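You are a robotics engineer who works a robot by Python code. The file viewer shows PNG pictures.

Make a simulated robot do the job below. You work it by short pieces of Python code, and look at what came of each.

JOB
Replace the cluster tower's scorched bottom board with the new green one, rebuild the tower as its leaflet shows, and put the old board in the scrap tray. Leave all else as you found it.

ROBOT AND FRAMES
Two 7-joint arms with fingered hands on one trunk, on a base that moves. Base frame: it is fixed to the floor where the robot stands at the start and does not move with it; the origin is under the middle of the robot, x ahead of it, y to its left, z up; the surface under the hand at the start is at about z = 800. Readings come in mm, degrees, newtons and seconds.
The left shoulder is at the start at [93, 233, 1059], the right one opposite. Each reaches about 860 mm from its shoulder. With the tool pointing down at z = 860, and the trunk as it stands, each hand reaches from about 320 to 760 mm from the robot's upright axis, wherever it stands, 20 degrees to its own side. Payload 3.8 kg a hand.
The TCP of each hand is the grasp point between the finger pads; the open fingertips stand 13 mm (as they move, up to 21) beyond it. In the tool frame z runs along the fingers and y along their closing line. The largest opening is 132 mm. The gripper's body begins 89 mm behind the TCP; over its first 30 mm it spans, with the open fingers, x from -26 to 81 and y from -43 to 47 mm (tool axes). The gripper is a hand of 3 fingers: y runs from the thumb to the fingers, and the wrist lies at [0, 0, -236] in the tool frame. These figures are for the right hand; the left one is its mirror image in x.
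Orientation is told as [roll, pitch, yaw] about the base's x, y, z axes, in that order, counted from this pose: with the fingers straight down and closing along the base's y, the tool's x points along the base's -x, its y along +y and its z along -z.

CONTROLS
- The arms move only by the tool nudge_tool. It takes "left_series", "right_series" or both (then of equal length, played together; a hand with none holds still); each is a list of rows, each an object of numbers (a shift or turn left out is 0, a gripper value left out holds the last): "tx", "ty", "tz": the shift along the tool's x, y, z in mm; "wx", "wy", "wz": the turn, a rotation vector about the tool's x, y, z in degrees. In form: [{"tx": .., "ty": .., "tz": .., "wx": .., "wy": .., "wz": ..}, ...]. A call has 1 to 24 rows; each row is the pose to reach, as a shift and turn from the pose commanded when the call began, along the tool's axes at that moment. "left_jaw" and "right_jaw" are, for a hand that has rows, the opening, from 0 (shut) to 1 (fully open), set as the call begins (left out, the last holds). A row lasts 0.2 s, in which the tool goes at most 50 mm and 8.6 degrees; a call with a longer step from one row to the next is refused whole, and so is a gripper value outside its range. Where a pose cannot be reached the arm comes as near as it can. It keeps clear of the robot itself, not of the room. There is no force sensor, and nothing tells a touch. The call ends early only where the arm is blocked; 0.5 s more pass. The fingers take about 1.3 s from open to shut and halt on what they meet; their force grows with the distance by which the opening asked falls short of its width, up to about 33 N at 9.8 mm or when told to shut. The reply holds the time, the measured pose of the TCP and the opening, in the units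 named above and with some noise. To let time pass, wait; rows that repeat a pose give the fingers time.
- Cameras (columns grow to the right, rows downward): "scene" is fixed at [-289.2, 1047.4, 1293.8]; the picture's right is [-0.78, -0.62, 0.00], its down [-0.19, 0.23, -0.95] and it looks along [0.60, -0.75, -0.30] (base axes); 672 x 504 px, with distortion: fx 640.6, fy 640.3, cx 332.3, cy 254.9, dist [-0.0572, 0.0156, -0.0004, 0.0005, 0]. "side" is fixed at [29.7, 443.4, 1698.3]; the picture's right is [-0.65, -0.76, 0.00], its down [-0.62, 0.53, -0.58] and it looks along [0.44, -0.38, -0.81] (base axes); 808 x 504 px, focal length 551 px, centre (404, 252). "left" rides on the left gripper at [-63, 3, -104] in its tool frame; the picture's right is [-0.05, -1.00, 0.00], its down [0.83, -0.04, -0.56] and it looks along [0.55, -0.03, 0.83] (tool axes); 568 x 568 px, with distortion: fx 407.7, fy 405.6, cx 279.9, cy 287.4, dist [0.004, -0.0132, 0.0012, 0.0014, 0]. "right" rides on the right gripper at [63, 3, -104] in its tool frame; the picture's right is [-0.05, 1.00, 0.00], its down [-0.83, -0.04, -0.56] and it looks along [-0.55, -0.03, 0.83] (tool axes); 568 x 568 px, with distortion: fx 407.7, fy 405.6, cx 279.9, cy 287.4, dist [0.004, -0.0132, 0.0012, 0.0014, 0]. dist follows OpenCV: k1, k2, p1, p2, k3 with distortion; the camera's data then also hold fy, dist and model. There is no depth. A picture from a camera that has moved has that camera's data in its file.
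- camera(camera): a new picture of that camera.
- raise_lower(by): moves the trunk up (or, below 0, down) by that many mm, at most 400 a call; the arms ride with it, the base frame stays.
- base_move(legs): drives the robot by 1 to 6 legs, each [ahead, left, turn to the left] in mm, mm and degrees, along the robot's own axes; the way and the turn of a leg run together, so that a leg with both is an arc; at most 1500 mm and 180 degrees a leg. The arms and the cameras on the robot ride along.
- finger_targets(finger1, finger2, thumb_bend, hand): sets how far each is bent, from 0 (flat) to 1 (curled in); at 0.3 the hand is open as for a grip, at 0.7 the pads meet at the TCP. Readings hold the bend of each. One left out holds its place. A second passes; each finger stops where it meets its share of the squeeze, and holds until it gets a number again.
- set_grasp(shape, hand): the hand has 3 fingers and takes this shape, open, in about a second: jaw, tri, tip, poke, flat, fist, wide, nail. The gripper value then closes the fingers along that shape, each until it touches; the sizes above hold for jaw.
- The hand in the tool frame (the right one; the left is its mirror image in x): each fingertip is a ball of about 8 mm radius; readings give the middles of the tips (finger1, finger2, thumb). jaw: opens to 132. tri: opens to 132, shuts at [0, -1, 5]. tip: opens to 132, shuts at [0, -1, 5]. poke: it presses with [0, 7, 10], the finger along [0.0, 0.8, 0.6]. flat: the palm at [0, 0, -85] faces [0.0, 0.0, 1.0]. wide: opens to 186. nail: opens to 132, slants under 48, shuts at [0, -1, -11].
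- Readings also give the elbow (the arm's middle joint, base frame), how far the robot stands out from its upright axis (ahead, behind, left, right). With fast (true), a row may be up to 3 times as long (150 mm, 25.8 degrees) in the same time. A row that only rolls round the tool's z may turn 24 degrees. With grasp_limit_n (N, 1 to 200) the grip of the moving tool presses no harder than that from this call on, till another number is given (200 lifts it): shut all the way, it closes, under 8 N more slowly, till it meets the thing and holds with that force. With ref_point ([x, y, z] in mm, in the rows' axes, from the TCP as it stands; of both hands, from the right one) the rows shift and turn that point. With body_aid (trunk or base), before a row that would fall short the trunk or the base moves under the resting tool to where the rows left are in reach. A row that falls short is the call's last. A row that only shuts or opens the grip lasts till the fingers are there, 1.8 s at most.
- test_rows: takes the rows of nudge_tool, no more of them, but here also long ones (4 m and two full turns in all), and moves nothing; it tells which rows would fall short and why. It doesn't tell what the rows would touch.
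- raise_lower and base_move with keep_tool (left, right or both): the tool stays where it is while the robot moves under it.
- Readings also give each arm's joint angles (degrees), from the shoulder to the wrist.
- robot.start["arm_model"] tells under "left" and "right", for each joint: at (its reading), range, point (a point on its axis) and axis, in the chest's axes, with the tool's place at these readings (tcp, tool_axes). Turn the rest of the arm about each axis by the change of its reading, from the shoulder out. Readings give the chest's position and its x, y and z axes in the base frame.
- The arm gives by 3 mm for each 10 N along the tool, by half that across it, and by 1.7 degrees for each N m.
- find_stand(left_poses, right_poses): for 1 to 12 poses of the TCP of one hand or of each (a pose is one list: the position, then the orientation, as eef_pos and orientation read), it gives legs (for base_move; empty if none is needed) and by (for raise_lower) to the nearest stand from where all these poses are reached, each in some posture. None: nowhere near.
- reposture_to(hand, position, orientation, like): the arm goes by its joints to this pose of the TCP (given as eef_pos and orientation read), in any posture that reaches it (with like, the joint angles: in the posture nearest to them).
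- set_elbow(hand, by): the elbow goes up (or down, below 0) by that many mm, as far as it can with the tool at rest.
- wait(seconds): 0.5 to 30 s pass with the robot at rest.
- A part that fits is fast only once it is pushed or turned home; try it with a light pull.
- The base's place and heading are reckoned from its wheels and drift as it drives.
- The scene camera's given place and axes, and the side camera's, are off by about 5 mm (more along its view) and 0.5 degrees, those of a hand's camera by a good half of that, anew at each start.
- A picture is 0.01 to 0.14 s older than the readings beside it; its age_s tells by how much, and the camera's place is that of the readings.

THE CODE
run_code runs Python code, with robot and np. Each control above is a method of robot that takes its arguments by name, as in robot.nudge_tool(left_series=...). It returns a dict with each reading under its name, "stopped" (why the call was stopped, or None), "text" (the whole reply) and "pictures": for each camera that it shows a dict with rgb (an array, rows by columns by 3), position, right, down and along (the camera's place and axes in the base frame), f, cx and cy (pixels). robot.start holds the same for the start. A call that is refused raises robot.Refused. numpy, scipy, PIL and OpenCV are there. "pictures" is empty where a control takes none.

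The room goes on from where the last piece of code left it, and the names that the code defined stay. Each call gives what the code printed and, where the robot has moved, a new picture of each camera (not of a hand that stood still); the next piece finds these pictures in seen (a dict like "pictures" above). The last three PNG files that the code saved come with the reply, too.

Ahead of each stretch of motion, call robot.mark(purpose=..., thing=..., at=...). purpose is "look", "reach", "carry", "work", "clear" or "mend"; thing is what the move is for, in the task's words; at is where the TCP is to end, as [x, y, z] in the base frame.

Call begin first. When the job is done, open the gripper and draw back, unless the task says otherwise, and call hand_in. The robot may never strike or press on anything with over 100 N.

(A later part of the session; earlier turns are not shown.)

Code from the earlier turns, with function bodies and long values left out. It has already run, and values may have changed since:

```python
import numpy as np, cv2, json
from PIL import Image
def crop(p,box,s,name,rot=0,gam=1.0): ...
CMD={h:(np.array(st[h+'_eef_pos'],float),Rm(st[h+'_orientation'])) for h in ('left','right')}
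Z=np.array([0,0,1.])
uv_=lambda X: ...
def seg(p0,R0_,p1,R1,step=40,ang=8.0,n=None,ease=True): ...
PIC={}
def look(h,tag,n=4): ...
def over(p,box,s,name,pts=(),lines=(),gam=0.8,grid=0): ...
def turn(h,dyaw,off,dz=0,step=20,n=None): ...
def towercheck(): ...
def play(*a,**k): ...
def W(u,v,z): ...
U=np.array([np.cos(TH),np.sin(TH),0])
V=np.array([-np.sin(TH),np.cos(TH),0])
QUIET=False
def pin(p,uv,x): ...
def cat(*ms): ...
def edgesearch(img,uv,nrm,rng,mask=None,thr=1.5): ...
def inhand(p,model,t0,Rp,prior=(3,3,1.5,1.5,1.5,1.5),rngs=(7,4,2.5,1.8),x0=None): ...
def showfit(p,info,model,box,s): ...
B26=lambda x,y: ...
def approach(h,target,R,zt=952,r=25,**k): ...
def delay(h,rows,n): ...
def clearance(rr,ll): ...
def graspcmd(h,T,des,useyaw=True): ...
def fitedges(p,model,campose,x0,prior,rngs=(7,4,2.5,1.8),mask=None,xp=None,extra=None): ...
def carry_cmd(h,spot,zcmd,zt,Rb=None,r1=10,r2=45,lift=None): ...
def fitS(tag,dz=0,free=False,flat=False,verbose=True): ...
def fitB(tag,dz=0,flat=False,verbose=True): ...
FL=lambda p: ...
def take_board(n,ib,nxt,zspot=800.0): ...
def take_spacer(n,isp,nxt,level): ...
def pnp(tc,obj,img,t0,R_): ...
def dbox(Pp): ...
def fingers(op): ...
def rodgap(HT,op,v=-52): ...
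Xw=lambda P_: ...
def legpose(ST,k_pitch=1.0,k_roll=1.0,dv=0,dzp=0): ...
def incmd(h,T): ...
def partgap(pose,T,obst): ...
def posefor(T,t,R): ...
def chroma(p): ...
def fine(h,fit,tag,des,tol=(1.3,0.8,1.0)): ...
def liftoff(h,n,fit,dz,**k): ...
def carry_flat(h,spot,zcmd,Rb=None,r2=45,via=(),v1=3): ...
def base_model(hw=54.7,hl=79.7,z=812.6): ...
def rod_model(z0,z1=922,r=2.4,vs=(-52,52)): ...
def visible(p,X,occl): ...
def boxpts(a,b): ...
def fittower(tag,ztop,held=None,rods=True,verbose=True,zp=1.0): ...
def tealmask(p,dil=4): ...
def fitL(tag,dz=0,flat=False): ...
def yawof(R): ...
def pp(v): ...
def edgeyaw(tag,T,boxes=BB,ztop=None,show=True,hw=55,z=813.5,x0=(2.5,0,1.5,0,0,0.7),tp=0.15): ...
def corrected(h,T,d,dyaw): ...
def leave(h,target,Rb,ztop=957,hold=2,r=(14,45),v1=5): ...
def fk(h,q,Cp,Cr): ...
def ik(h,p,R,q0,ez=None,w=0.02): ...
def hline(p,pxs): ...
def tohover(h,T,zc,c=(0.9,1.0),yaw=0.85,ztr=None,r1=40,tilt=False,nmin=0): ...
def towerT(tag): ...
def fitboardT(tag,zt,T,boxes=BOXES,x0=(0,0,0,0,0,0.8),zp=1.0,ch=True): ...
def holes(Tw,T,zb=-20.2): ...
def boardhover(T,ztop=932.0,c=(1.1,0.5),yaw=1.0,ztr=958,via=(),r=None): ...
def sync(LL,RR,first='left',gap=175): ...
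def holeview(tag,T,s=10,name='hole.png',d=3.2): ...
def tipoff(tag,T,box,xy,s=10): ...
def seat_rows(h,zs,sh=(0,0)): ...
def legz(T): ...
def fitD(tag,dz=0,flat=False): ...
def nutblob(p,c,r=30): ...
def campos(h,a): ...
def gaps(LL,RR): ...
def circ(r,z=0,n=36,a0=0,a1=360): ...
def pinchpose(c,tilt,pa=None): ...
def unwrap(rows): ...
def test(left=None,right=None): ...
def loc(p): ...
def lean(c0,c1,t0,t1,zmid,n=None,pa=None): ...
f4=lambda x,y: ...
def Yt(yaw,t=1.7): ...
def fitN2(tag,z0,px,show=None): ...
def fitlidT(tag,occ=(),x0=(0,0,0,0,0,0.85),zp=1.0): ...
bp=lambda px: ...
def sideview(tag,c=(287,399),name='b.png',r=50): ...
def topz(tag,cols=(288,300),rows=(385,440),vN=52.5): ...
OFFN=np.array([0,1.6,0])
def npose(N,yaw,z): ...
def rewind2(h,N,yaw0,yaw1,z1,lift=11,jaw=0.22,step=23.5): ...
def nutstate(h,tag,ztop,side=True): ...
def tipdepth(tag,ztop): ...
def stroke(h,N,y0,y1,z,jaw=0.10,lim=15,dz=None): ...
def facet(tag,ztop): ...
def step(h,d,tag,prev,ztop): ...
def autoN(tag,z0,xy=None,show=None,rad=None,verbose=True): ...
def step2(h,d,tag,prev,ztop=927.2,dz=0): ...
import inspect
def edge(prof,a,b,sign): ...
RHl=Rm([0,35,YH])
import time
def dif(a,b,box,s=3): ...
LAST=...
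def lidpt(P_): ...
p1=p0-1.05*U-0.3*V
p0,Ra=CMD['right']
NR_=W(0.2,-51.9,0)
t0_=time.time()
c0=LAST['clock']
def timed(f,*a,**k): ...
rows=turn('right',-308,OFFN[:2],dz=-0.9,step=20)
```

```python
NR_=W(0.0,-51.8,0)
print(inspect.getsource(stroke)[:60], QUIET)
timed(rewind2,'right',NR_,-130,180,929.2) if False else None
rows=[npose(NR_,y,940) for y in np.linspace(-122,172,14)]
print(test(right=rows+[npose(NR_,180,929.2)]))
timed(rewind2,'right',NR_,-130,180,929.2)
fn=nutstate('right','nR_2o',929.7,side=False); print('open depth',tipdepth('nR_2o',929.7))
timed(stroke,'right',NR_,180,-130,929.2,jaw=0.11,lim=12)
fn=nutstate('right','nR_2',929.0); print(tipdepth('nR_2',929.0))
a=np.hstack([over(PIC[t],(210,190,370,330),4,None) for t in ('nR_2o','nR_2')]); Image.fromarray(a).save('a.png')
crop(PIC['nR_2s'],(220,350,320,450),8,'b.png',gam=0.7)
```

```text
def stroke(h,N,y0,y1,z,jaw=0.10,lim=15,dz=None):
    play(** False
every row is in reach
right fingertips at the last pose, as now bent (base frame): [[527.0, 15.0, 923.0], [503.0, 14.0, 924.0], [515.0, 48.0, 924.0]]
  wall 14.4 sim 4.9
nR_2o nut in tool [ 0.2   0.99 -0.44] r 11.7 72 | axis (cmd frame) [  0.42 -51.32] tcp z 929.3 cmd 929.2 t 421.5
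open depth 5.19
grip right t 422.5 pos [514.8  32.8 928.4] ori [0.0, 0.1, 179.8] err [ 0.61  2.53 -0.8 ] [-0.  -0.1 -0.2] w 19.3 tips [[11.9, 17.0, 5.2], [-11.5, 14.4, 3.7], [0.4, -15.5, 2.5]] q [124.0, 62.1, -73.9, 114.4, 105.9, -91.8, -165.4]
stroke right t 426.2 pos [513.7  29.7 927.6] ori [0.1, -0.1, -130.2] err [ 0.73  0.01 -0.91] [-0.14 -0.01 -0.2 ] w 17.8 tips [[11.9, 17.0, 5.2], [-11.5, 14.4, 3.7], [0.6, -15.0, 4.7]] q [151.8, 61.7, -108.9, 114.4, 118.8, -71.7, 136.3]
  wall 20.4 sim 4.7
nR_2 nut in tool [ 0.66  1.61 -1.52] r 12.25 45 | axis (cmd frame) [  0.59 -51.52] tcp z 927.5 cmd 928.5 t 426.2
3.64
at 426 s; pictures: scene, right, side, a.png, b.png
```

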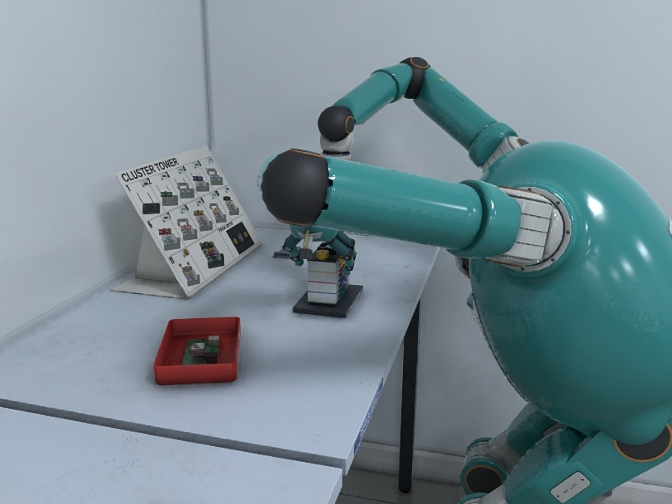

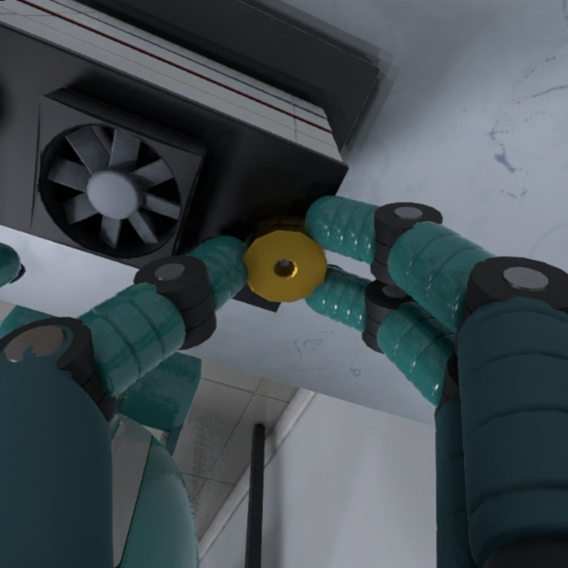

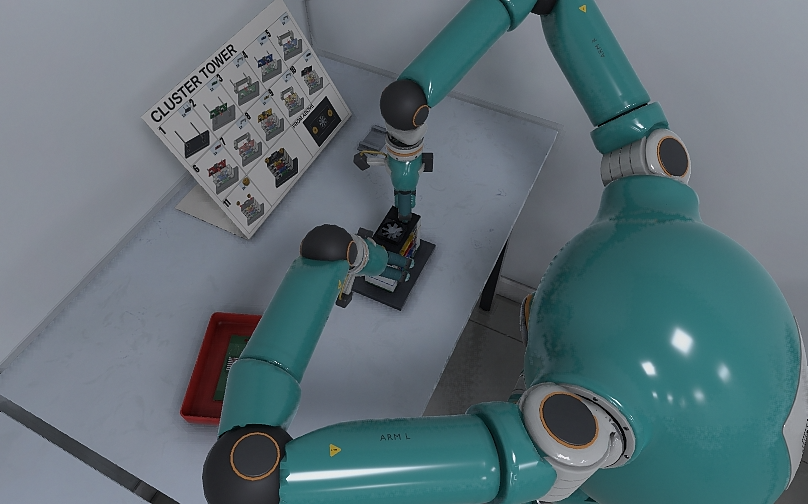

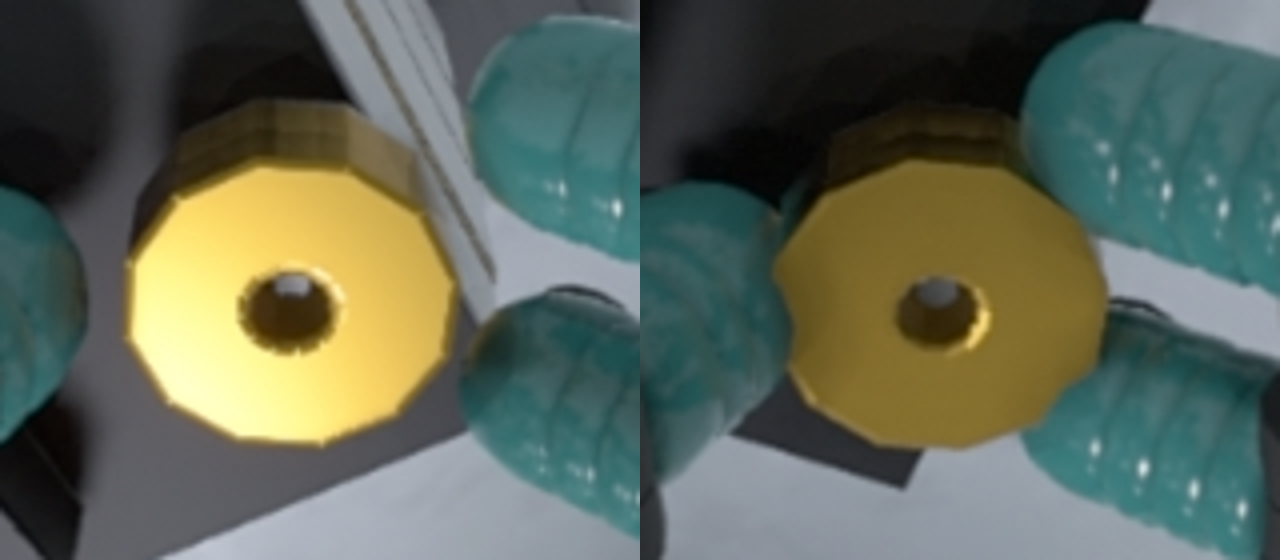

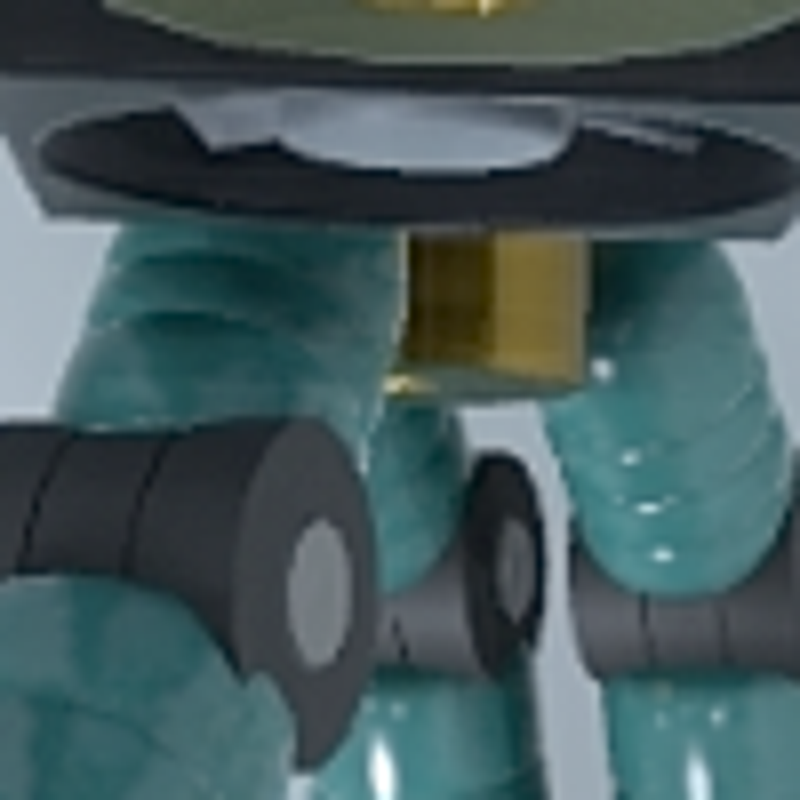

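```python
NR_=W(0.4,-51.6,0)
timed(rewind2,'right',NR_,-130,180,928.9)
timed(stroke,'right',NR_,180,-130,928.9,jaw=0.11,lim=12,dz=-0.5)
fn=nutstate('right','nR_3',928.3); print(tipdepth('nR_3',928.3))
a=np.hstack([over(PIC[t],(210,190,370,330),4,None) for t in ('nR_2','nR_3')]); Image.fromarray(a).save('a.png')
crop(PIC['nR_3s'],(220,350,320,450),8,'b.png',gam=0.7)
towercheck()
```

```text
wall 13.4 sim 4.7
grip right t 432.2 pos [515.2  32.5 928.4] ori [0.1, 0.0, 179.9] err [ 0.72  1.89 -0.5 ] [-0.1  0.  -0.1] w 18.3 tips [[12.1, 15.9, 4.5], [-11.8, 17.5, 4.2], [0.6, -15.5, 4.4]] q [123.4, 61.9, -72.3, 114.0, 105.7, -93.2, -165.4]
stroke right t 435.9 pos [513.9  30.6 927.6] ori [-0.1, -0.1, -130.1] err [ 0.65  0.56 -0.8 ] [-0.01  0.14 -0.1 ] w 17.9 tips [[12.3, 14.7, 4.6], [-11.7, 15.7, 3.8], [0.1, -17.0, 3.6]] q [149.2, 62.2, -106.3, 114.3, 117.5, -72.9, 136.8]
  wall 24.0 sim 5.0
nR_3 nut in tool [-1.09  1.48 -0.46] r 12.38 45 | axis (cmd frame) [ -0.63 -51.98] tcp z 927.8 cmd 928.4 t 435.9
2.91
[('side FL', array([2.91, 1.08], dtype=float32), 0.68), ('side NL', array([ 0.16, -0.29], dtype=float32), 0.99), ('side NR', array([-0.67, -0.5 ], dtype=float32), 0.99), ('scene FL', array([-0.02,  0.07], dtype=float32), 0.99), ('scene NL', array([-0.  , -0.14], dtype=float32), 1.0), ('scene NR', array([-0.79, -0.15], dtype=float32), 0.99)]
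at 436 s; pictures: scene, side, a.png, b.png
```

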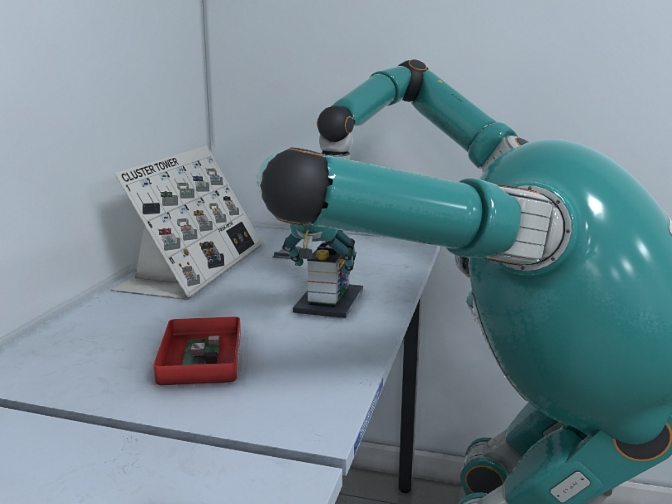

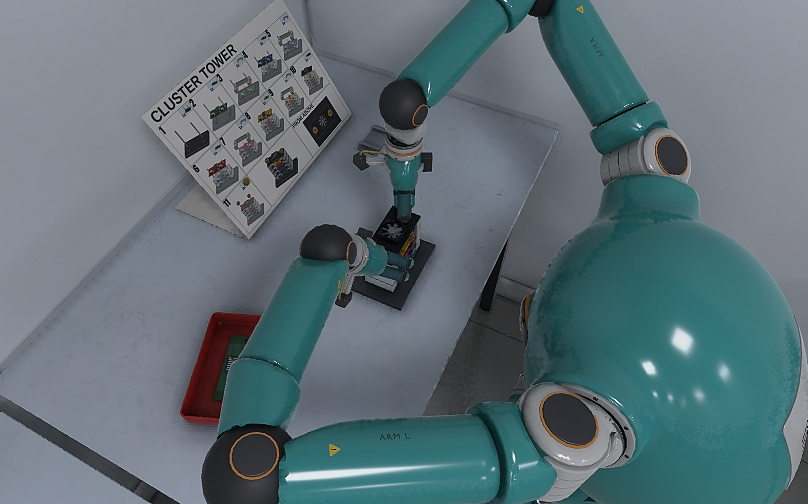

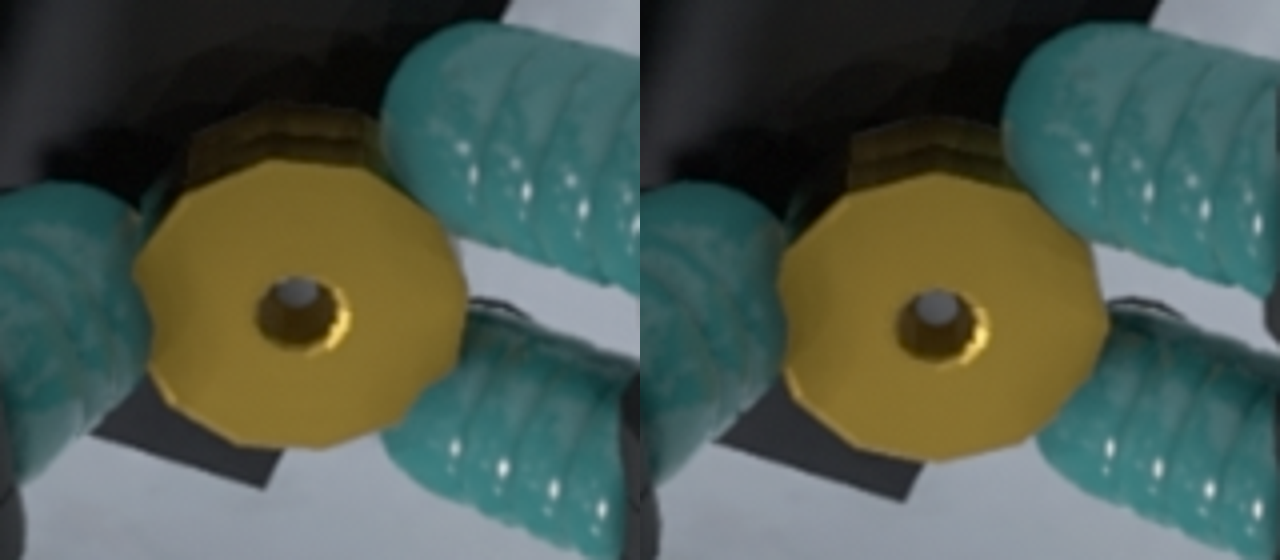

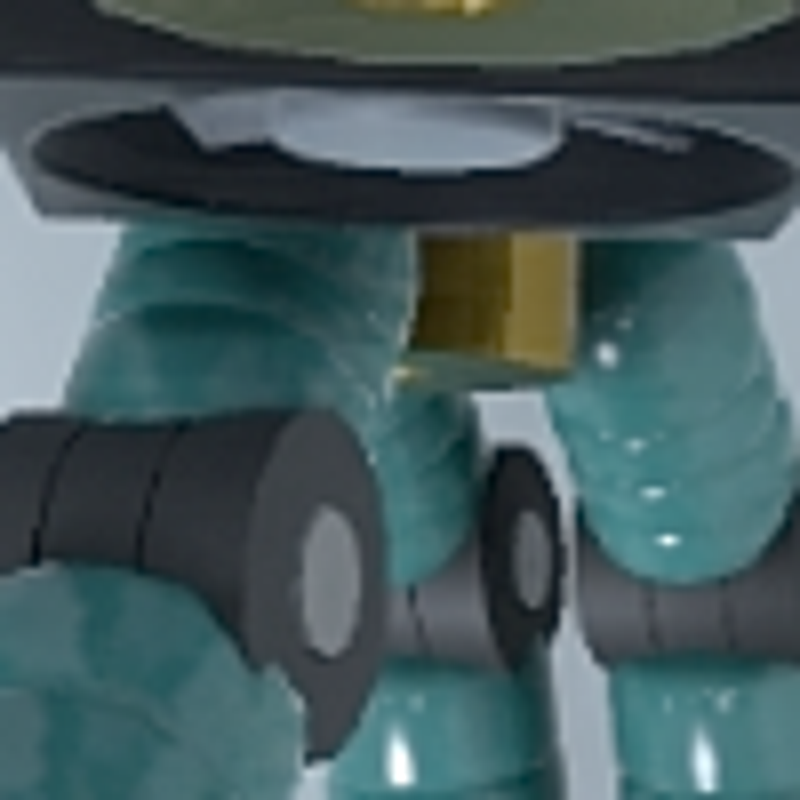

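```python
NR_=W(0.1,-51.8,0)
timed(rewind2,'right',NR_,-130,180,928.6)
timed(stroke,'right',NR_,180,-130,928.6,jaw=0.11,lim=12,dz=-0.3)
fn=nutstate('right','nR_4',927.6); print(tipdepth('nR_4',927.6))
a=np.hstack([over(PIC[t],(210,190,370,330),4,None) for t in ('nR_3','nR_4')]); Image.fromarray(a).save('a.png')
crop(PIC['nR_4s'],(220,350,320,450),8,'b.png',gam=0.7)
print('as found',tipdepth('r3',927.2),tipdepth('r3',926.9), yawof(PIC['r3']['tcp'][1]))
crop(PIC['r3'],(210,190,370,330),4,'c.png',gam=0.8)
```

```text
wall 15.2 sim 4.6
grip right t 441.6 pos [514.4  30.9 928.4] ori [0.0, 0.0, 179.8] err [ 0.12  0.59 -0.2 ] [ 0.   0.  -0.2] w 19.8 tips [[12.2, 15.5, 5.0], [-11.7, 16.3, 5.1], [-0.4, -16.5, 2.8]] q [122.2, 61.6, -70.7, 114.2, 105.3, -94.1, -165.0]
stroke right t 445.3 pos [513.3  30.8 927.3] ori [0.0, -0.4, -130.1] err [ 0.24  1.07 -1.  ] [-0.31  0.26 -0.1 ] w 18.6 tips [[11.2, 15.1, 4.0], [-12.6, 15.2, 5.0], [0.6, -15.4, 3.1]] q [147.4, 62.5, -104.0, 114.4, 116.6, -74.3, 137.5]
  wall 24.2 sim 4.8
nR_4 nut in tool [-0.14  1.14 -0.01] r 12.33 42 | axis (cmd frame) [ -0.23 -51.44] tcp z 927.6 cmd 928.3 t 445.3
2.08
as found 1.49 1.49 -119.69999999999999
at 445 s; pictures: scene, side, a.png, b.png, c.png
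```

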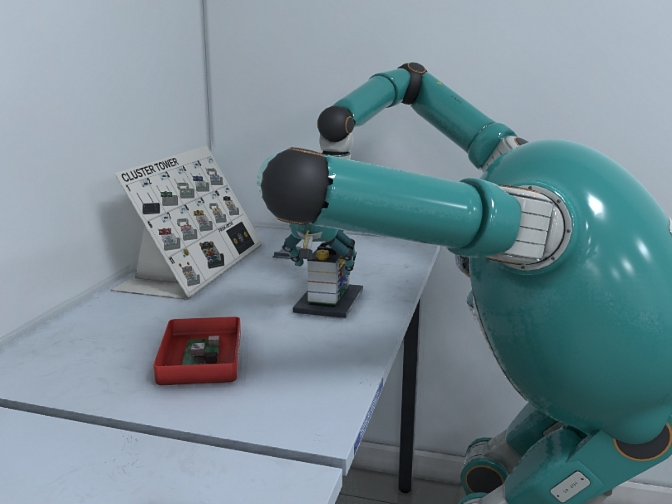

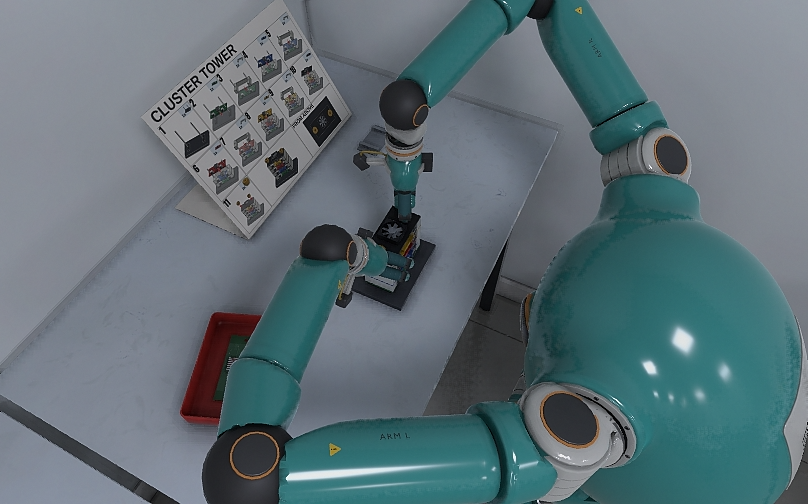

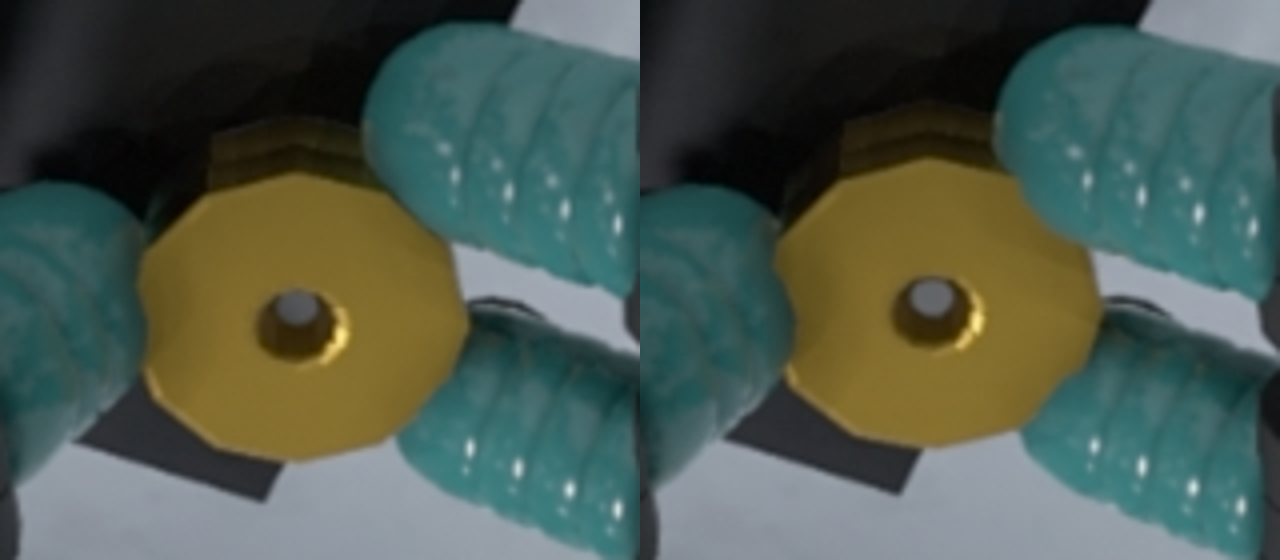

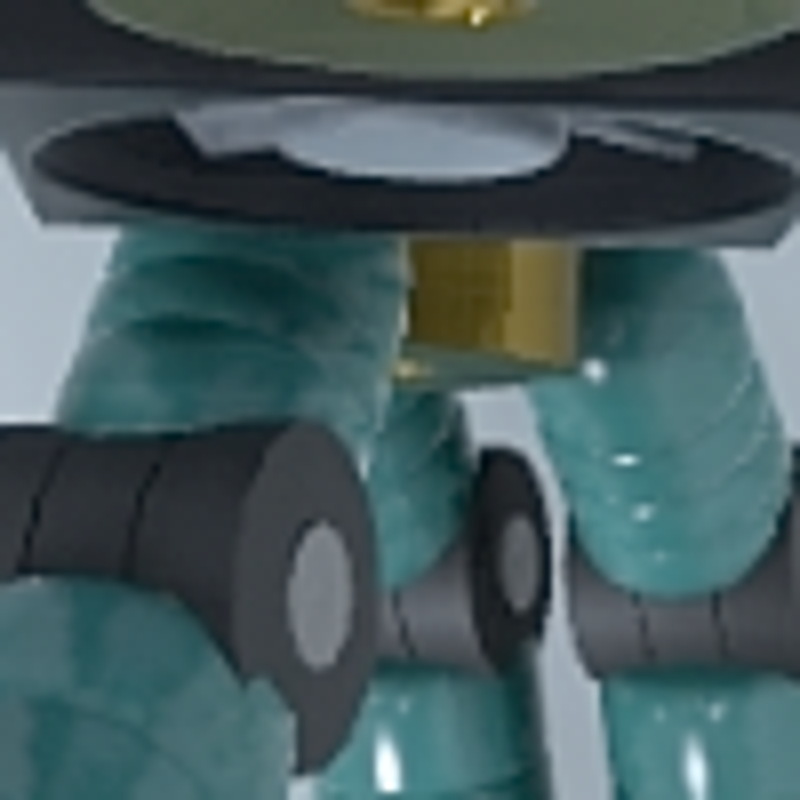

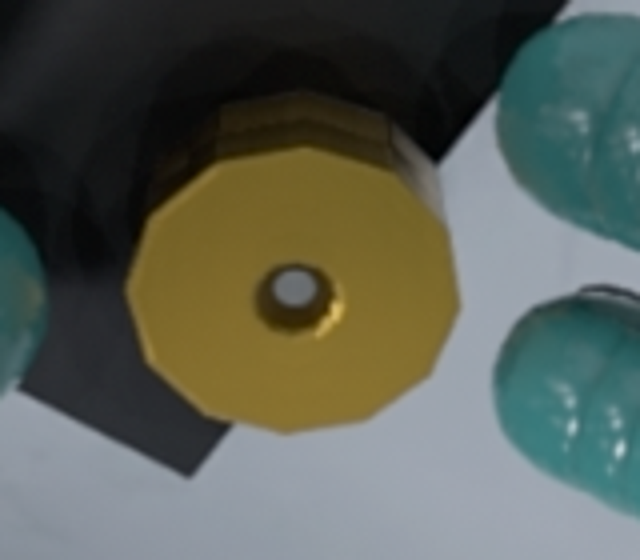

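```python
p0,Ra=CMD['right']
rows=[(p0,Ra),(p0+Z*1.5,Ra)]+[npose(NR_,y,939.4) for y in np.linspace(-122,172,14)]+[npose(NR_,180,931.4),npose(NR_,180,928.4)]
pL=W(-1.3,51.5,903)
LL=seg(CMD['left'][0],RHl,pL,RHl,n=len(rows))
timed(play,right=rows,left=LL,rj=0.22,lj=0.5,tag='rewind')
timed(stroke,'right',NR_,180,-40,928.4,jaw=0.11,lim=12,dz=-0.1)
fn=nutstate('right','nR_5',927.2); print(tipdepth('nR_5',927.2),facet('nR_5',927.2))
a=np.hstack([over(PIC[t],(210,190,370,330),4,None) for t in ('nR_4','nR_5')]); Image.fromarray(a).save('a.png')
crop(PIC['nR_5s'],(100,180,460,450),3,'b.png',gam=0.7)
towercheck()
```

```text
rewind right t 450.0 pos [516.1  30.7 928.4] ori [0.1, 0.2, 180.0] err [1.82 0.39 0.  ] [-0.1 -0.2 -0. ] w 29.3 tips [[11.9, 21.7, 5.3], [-11.7, 21.8, 4.9], [0.1, -23.3, 4.0]] q [122.2, 61.7, -70.6, 114.3, 105.3, -94.3, -165.1]
rewind left t 450.0 pos [470.4 121.9 903.6] ori [0.0, 34.9, 114.6] err [-1.1  -0.84  0.6 ] [0.09 0.04 0.06] w 65.4 tips [[-11.3, 40.6, 5.1], [11.8, 40.8, 4.5], [-0.2, -42.2, 4.1]] q [124.2, 68.4, -86.6, 120.9, -70.2, 46.1, 74.9]
  wall 8.9 sim 4.7
grip right t 451.1 pos [514.6  31.2 926.6] ori [0.2, 0.1, 179.9] err [ 0.32  0.89 -1.8 ] [-0.2 -0.1 -0.1] w 19.5 tips [[12.4, 14.8, 4.5], [-12.2, 16.2, 4.6], [-0.1, -15.7, 3.6]] q [122.1, 61.6, -70.6, 114.2, 105.2, -94.3, -164.9]
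stroke right t 453.7 pos [514.4  27.1 927.3] ori [-0.4, -0.2, -40.1] err [ 1.14 -0.38 -1.  ] [-0.43  0.1  -0.1 ] w 16.7 tips [[12.3, 15.2, 5.0], [-12.1, 14.9, 4.9], [0.1, -16.1, 4.6]] q [136.9, 63.8, -89.8, 114.8, 111.6, -82.9, 51.2]
  wall 16.1 sim 3.7
nR_5 nut in tool [-0.06  1.27  0.42] r 12.34 41 | axis (cmd frame) [ -0.17 -52.  ] tcp z 927.6 cmd 928.3 t 453.7
1.4 (11.6, 0.15)
[('side FL', array([3.99, 1.48], dtype=float32), 0.66), ('side NL', array([ 0.15, -0.3 ], dtype=float32), 0.99), ('side NR', array([-0.69, -0.49], dtype=float32), 0.99), ('scene FL', array([-0.02,  0.11], dtype=float32), 0.99), ('scene NL', array([-0.01, -0.15], dtype=float32), 1.0), ('scene NR', array([-0.8 , -0.17], dtype=float32), 0.99)]
at 454 s; pictures: scene, right, left, side, a.png, b.png
```

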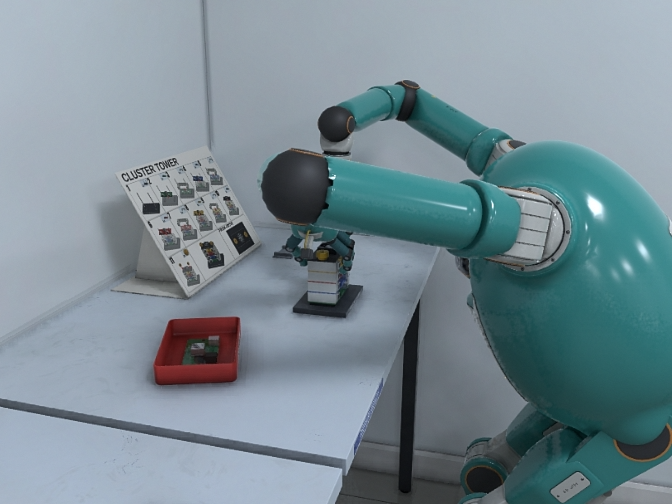

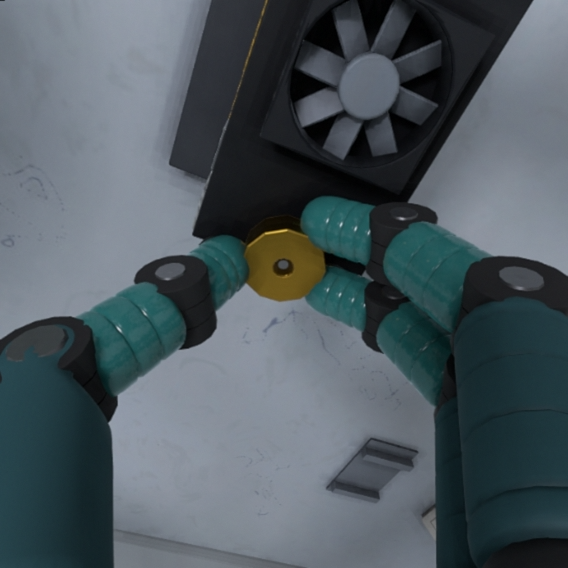

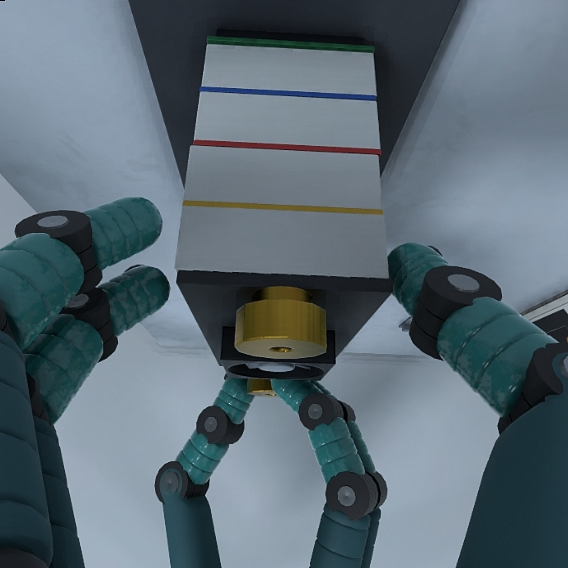

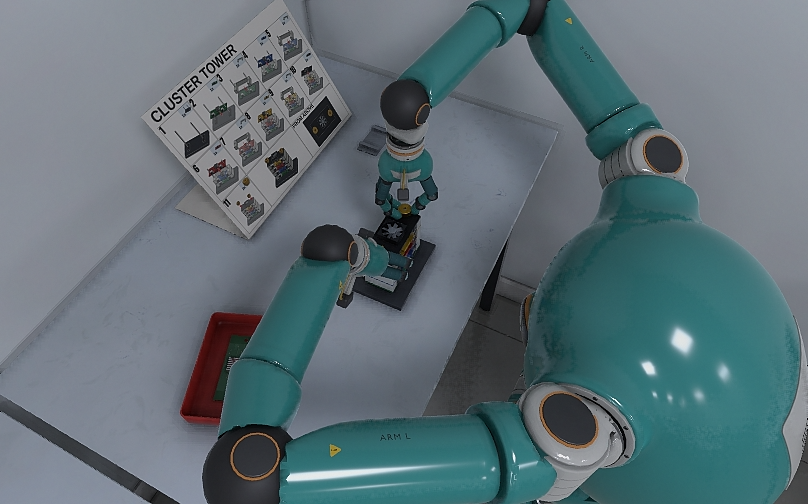

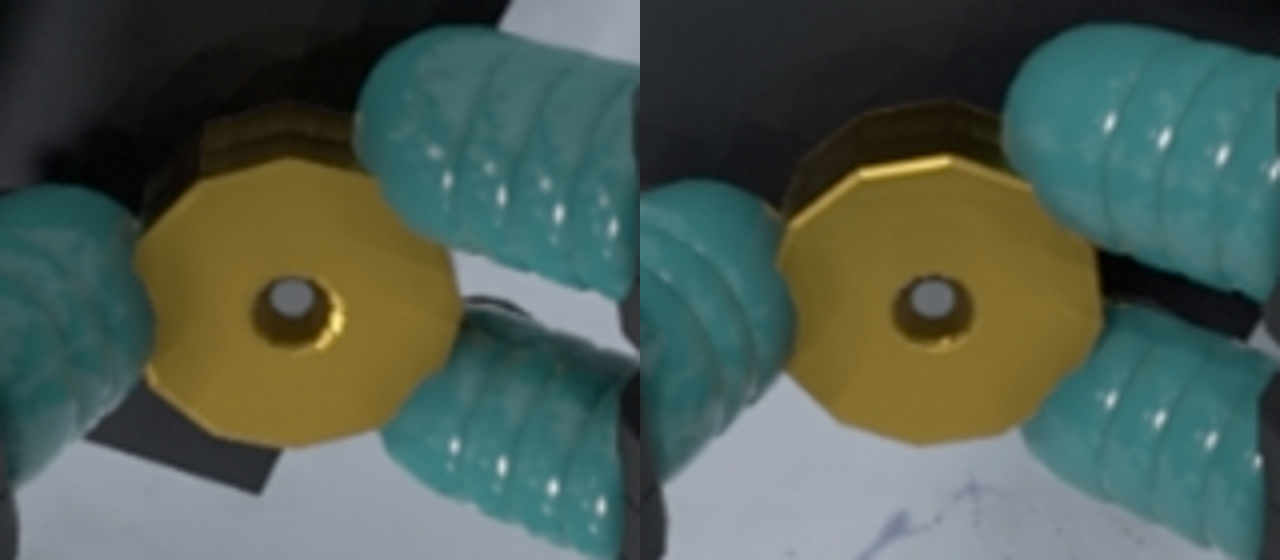

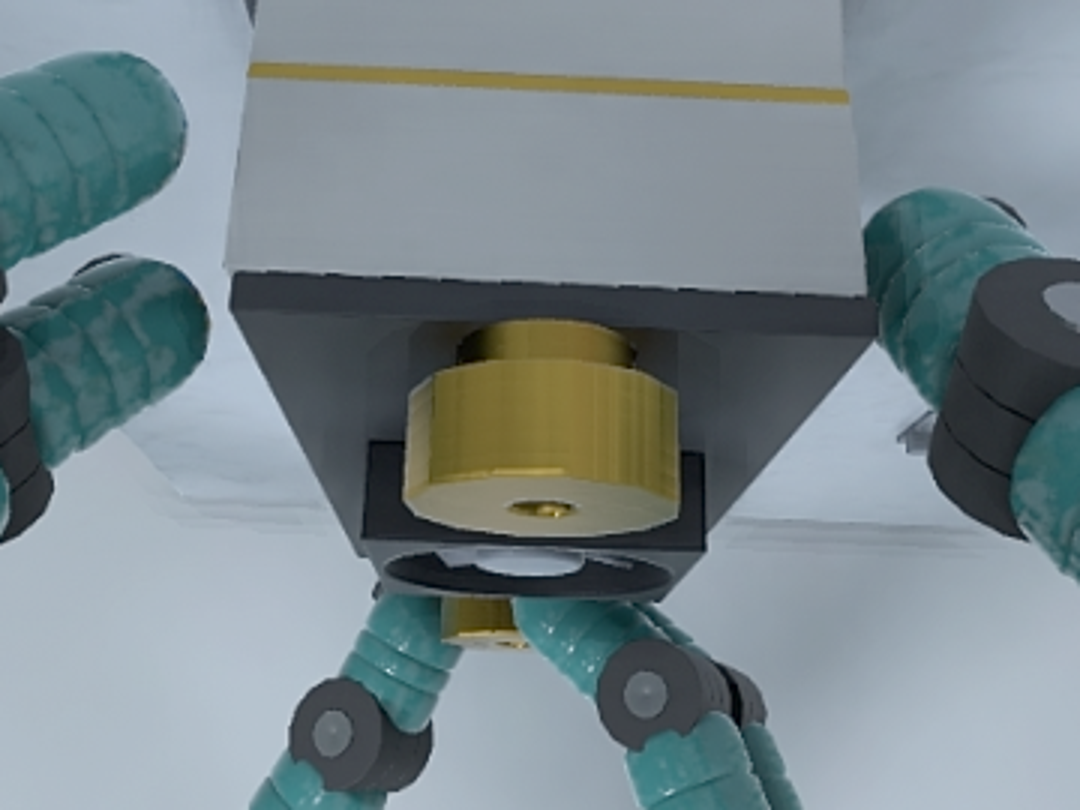

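```python
def nxt(h,d,tag,prev):
    timed(play,**{h:turn(h,d,OFFN[:2],dz=0,step=15)},tag='turn')
    o='right' if h=='left' else 'left'
    look(h,tag,4); look(o,tag+'s',4); f0,f1=facet(prev,927.2)[0],facet(tag,927.2)
    print(tag,'flats',f1,'if it followed',round((f0+d)%30,1),'if it stood',f0,'depth',tipdepth(tag,927.2))
    a=np.hstack([over(PIC[t],(210,190,370,330),4,None) for t in (prev,tag)]); Image.fromarray(a).save('a.png')
    crop(PIC[tag+'s'],(100,180,460,450),3,'b.png',gam=0.7); towercheck()
nxt('right',-45,'nR_6','nR_5')
```

```text
turn right t 454.7 pos [513.7  29.2 927.6] ori [0.1, -0.2, -85.2] err [ 1.01  0.63 -0.7 ] [-0.19 -0.12 -0.2 ] w 16.7 tips [[12.2, 16.0, 4.3], [-11.3, 15.8, 4.6], [0.1, -16.1, 4.6]] q [141.6, 63.7, -95.6, 115.0, 113.4, -79.3, 95.3]
  wall 7.8 sim 1.0
nR_6 flats (27.5, 0.16) if it followed 26.6 if it stood 11.6 depth 1.42
[('side FL', array([3.6 , 1.29], dtype=float32), 0.67), ('side NL', array([ 0.15, -0.29], dtype=float32), 0.99), ('side NR', array([-0.68, -0.5 ], dtype=float32), 0.99), ('scene FL', array([-0.01,  0.11], dtype=float32), 0.99), ('scene NL', array([-0.05, -0.14], dtype=float32), 1.0), ('scene NR', array([-0.8 , -0.15], dtype=float32), 0.99)]
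at 455 s; pictures: scene, right, side, a.png, b.png
```

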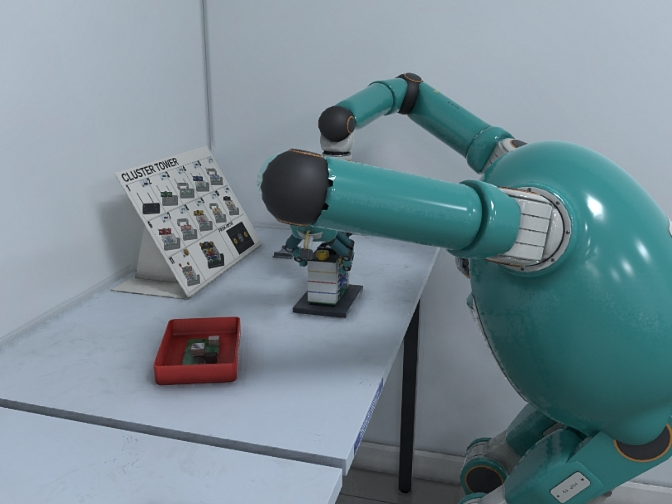

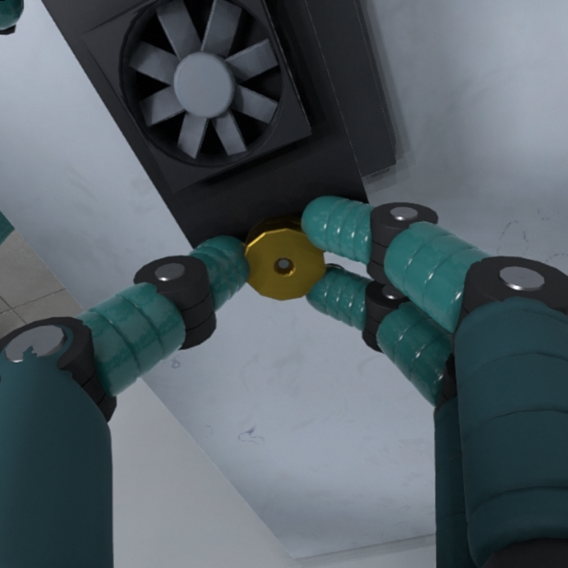

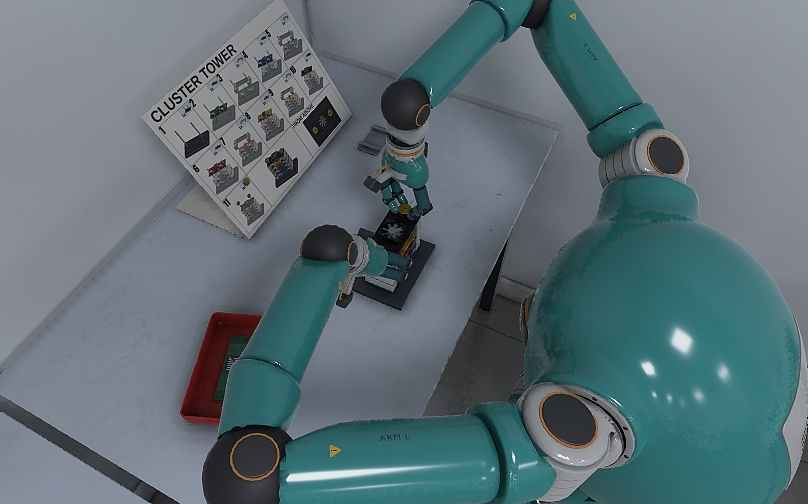

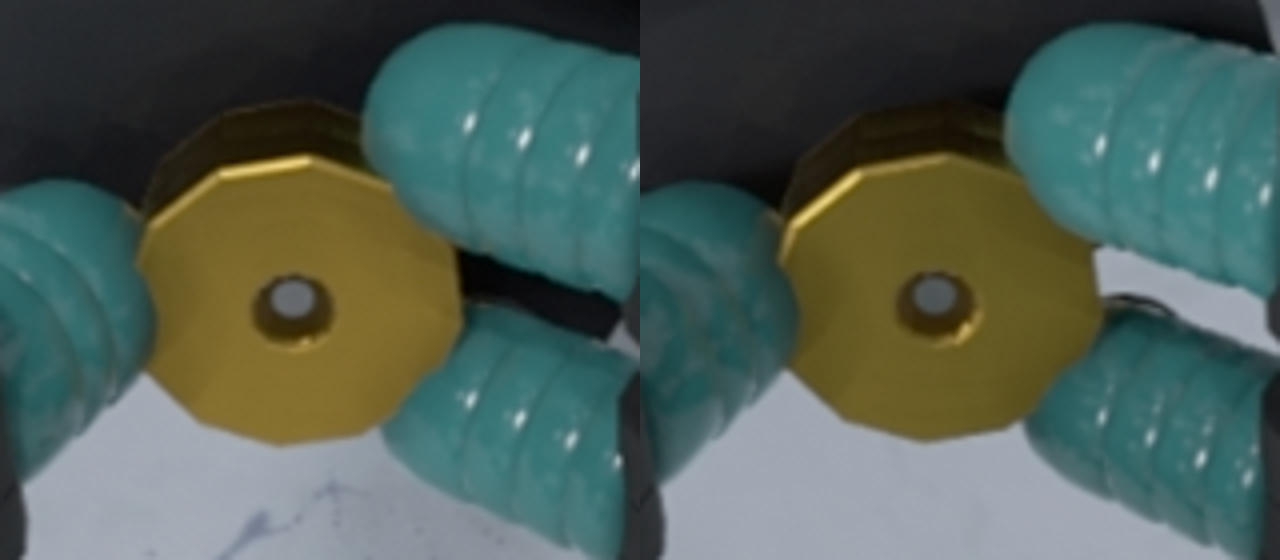

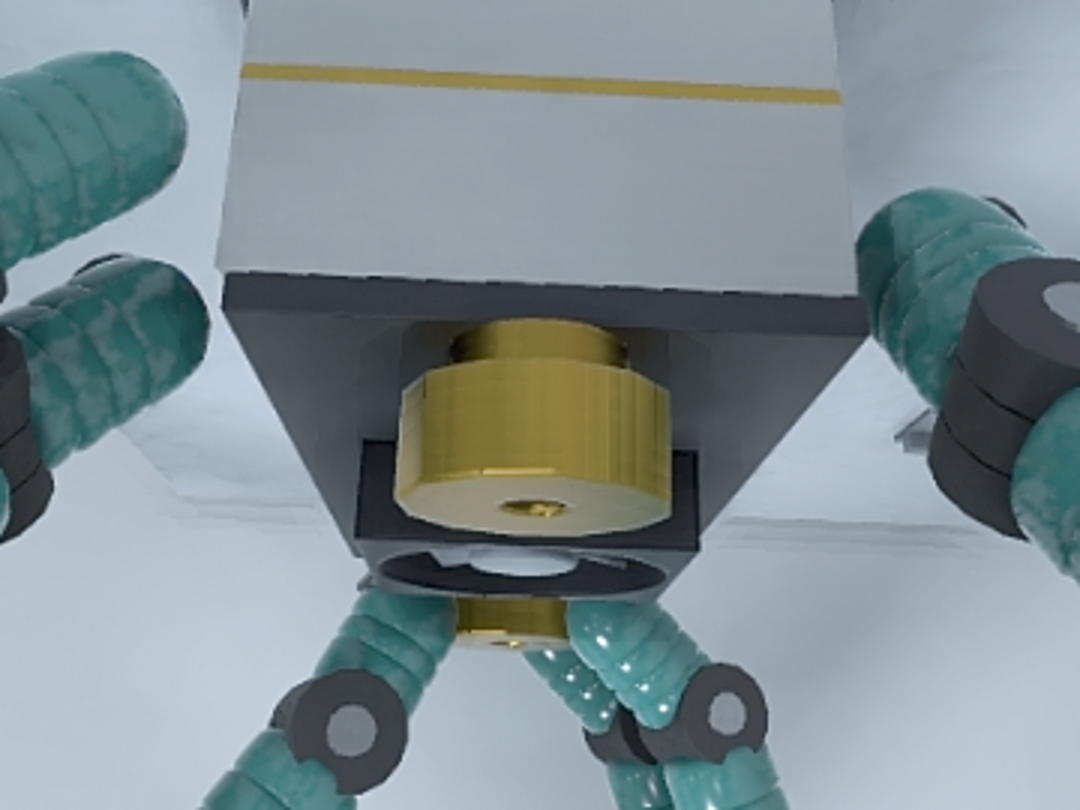

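```python
nxt('right',-45,'nR_7','nR_6')
```

```text
turn right t 455.7 pos [513.5  31.1 927.8] ori [0.1, -0.1, -130.1] err [ 0.44  1.37 -0.5 ] [-0.14 -0.01 -0.1 ] w 17.2 tips [[12.2, 16.0, 4.3], [-11.3, 15.8, 4.6], [0.1, -16.1, 4.6]] q [145.1, 63.0, -100.6, 114.6, 115.3, -76.3, 138.7]
  wall 5.8 sim 1.0
nR_7 flats (13.9, 0.13) if it followed 12.5 if it stood 27.5 depth 1.46
[('side FL', array([3.73, 1.34], dtype=float32), 0.67), ('side NL', array([ 0.16, -0.31], dtype=float32), 0.99), ('side NR', array([-0.69, -0.5 ], dtype=float32), 0.99), ('scene FL', array([-0.01,  0.08], dtype=float32), 0.99), ('scene NL', array([-0.03, -0.16], dtype=float32), 1.0), ('scene NR', array([-0.8 , -0.16], dtype=float32), 0.99)]
at 456 s; pictures: scene, right, side, a.png, b.png
```

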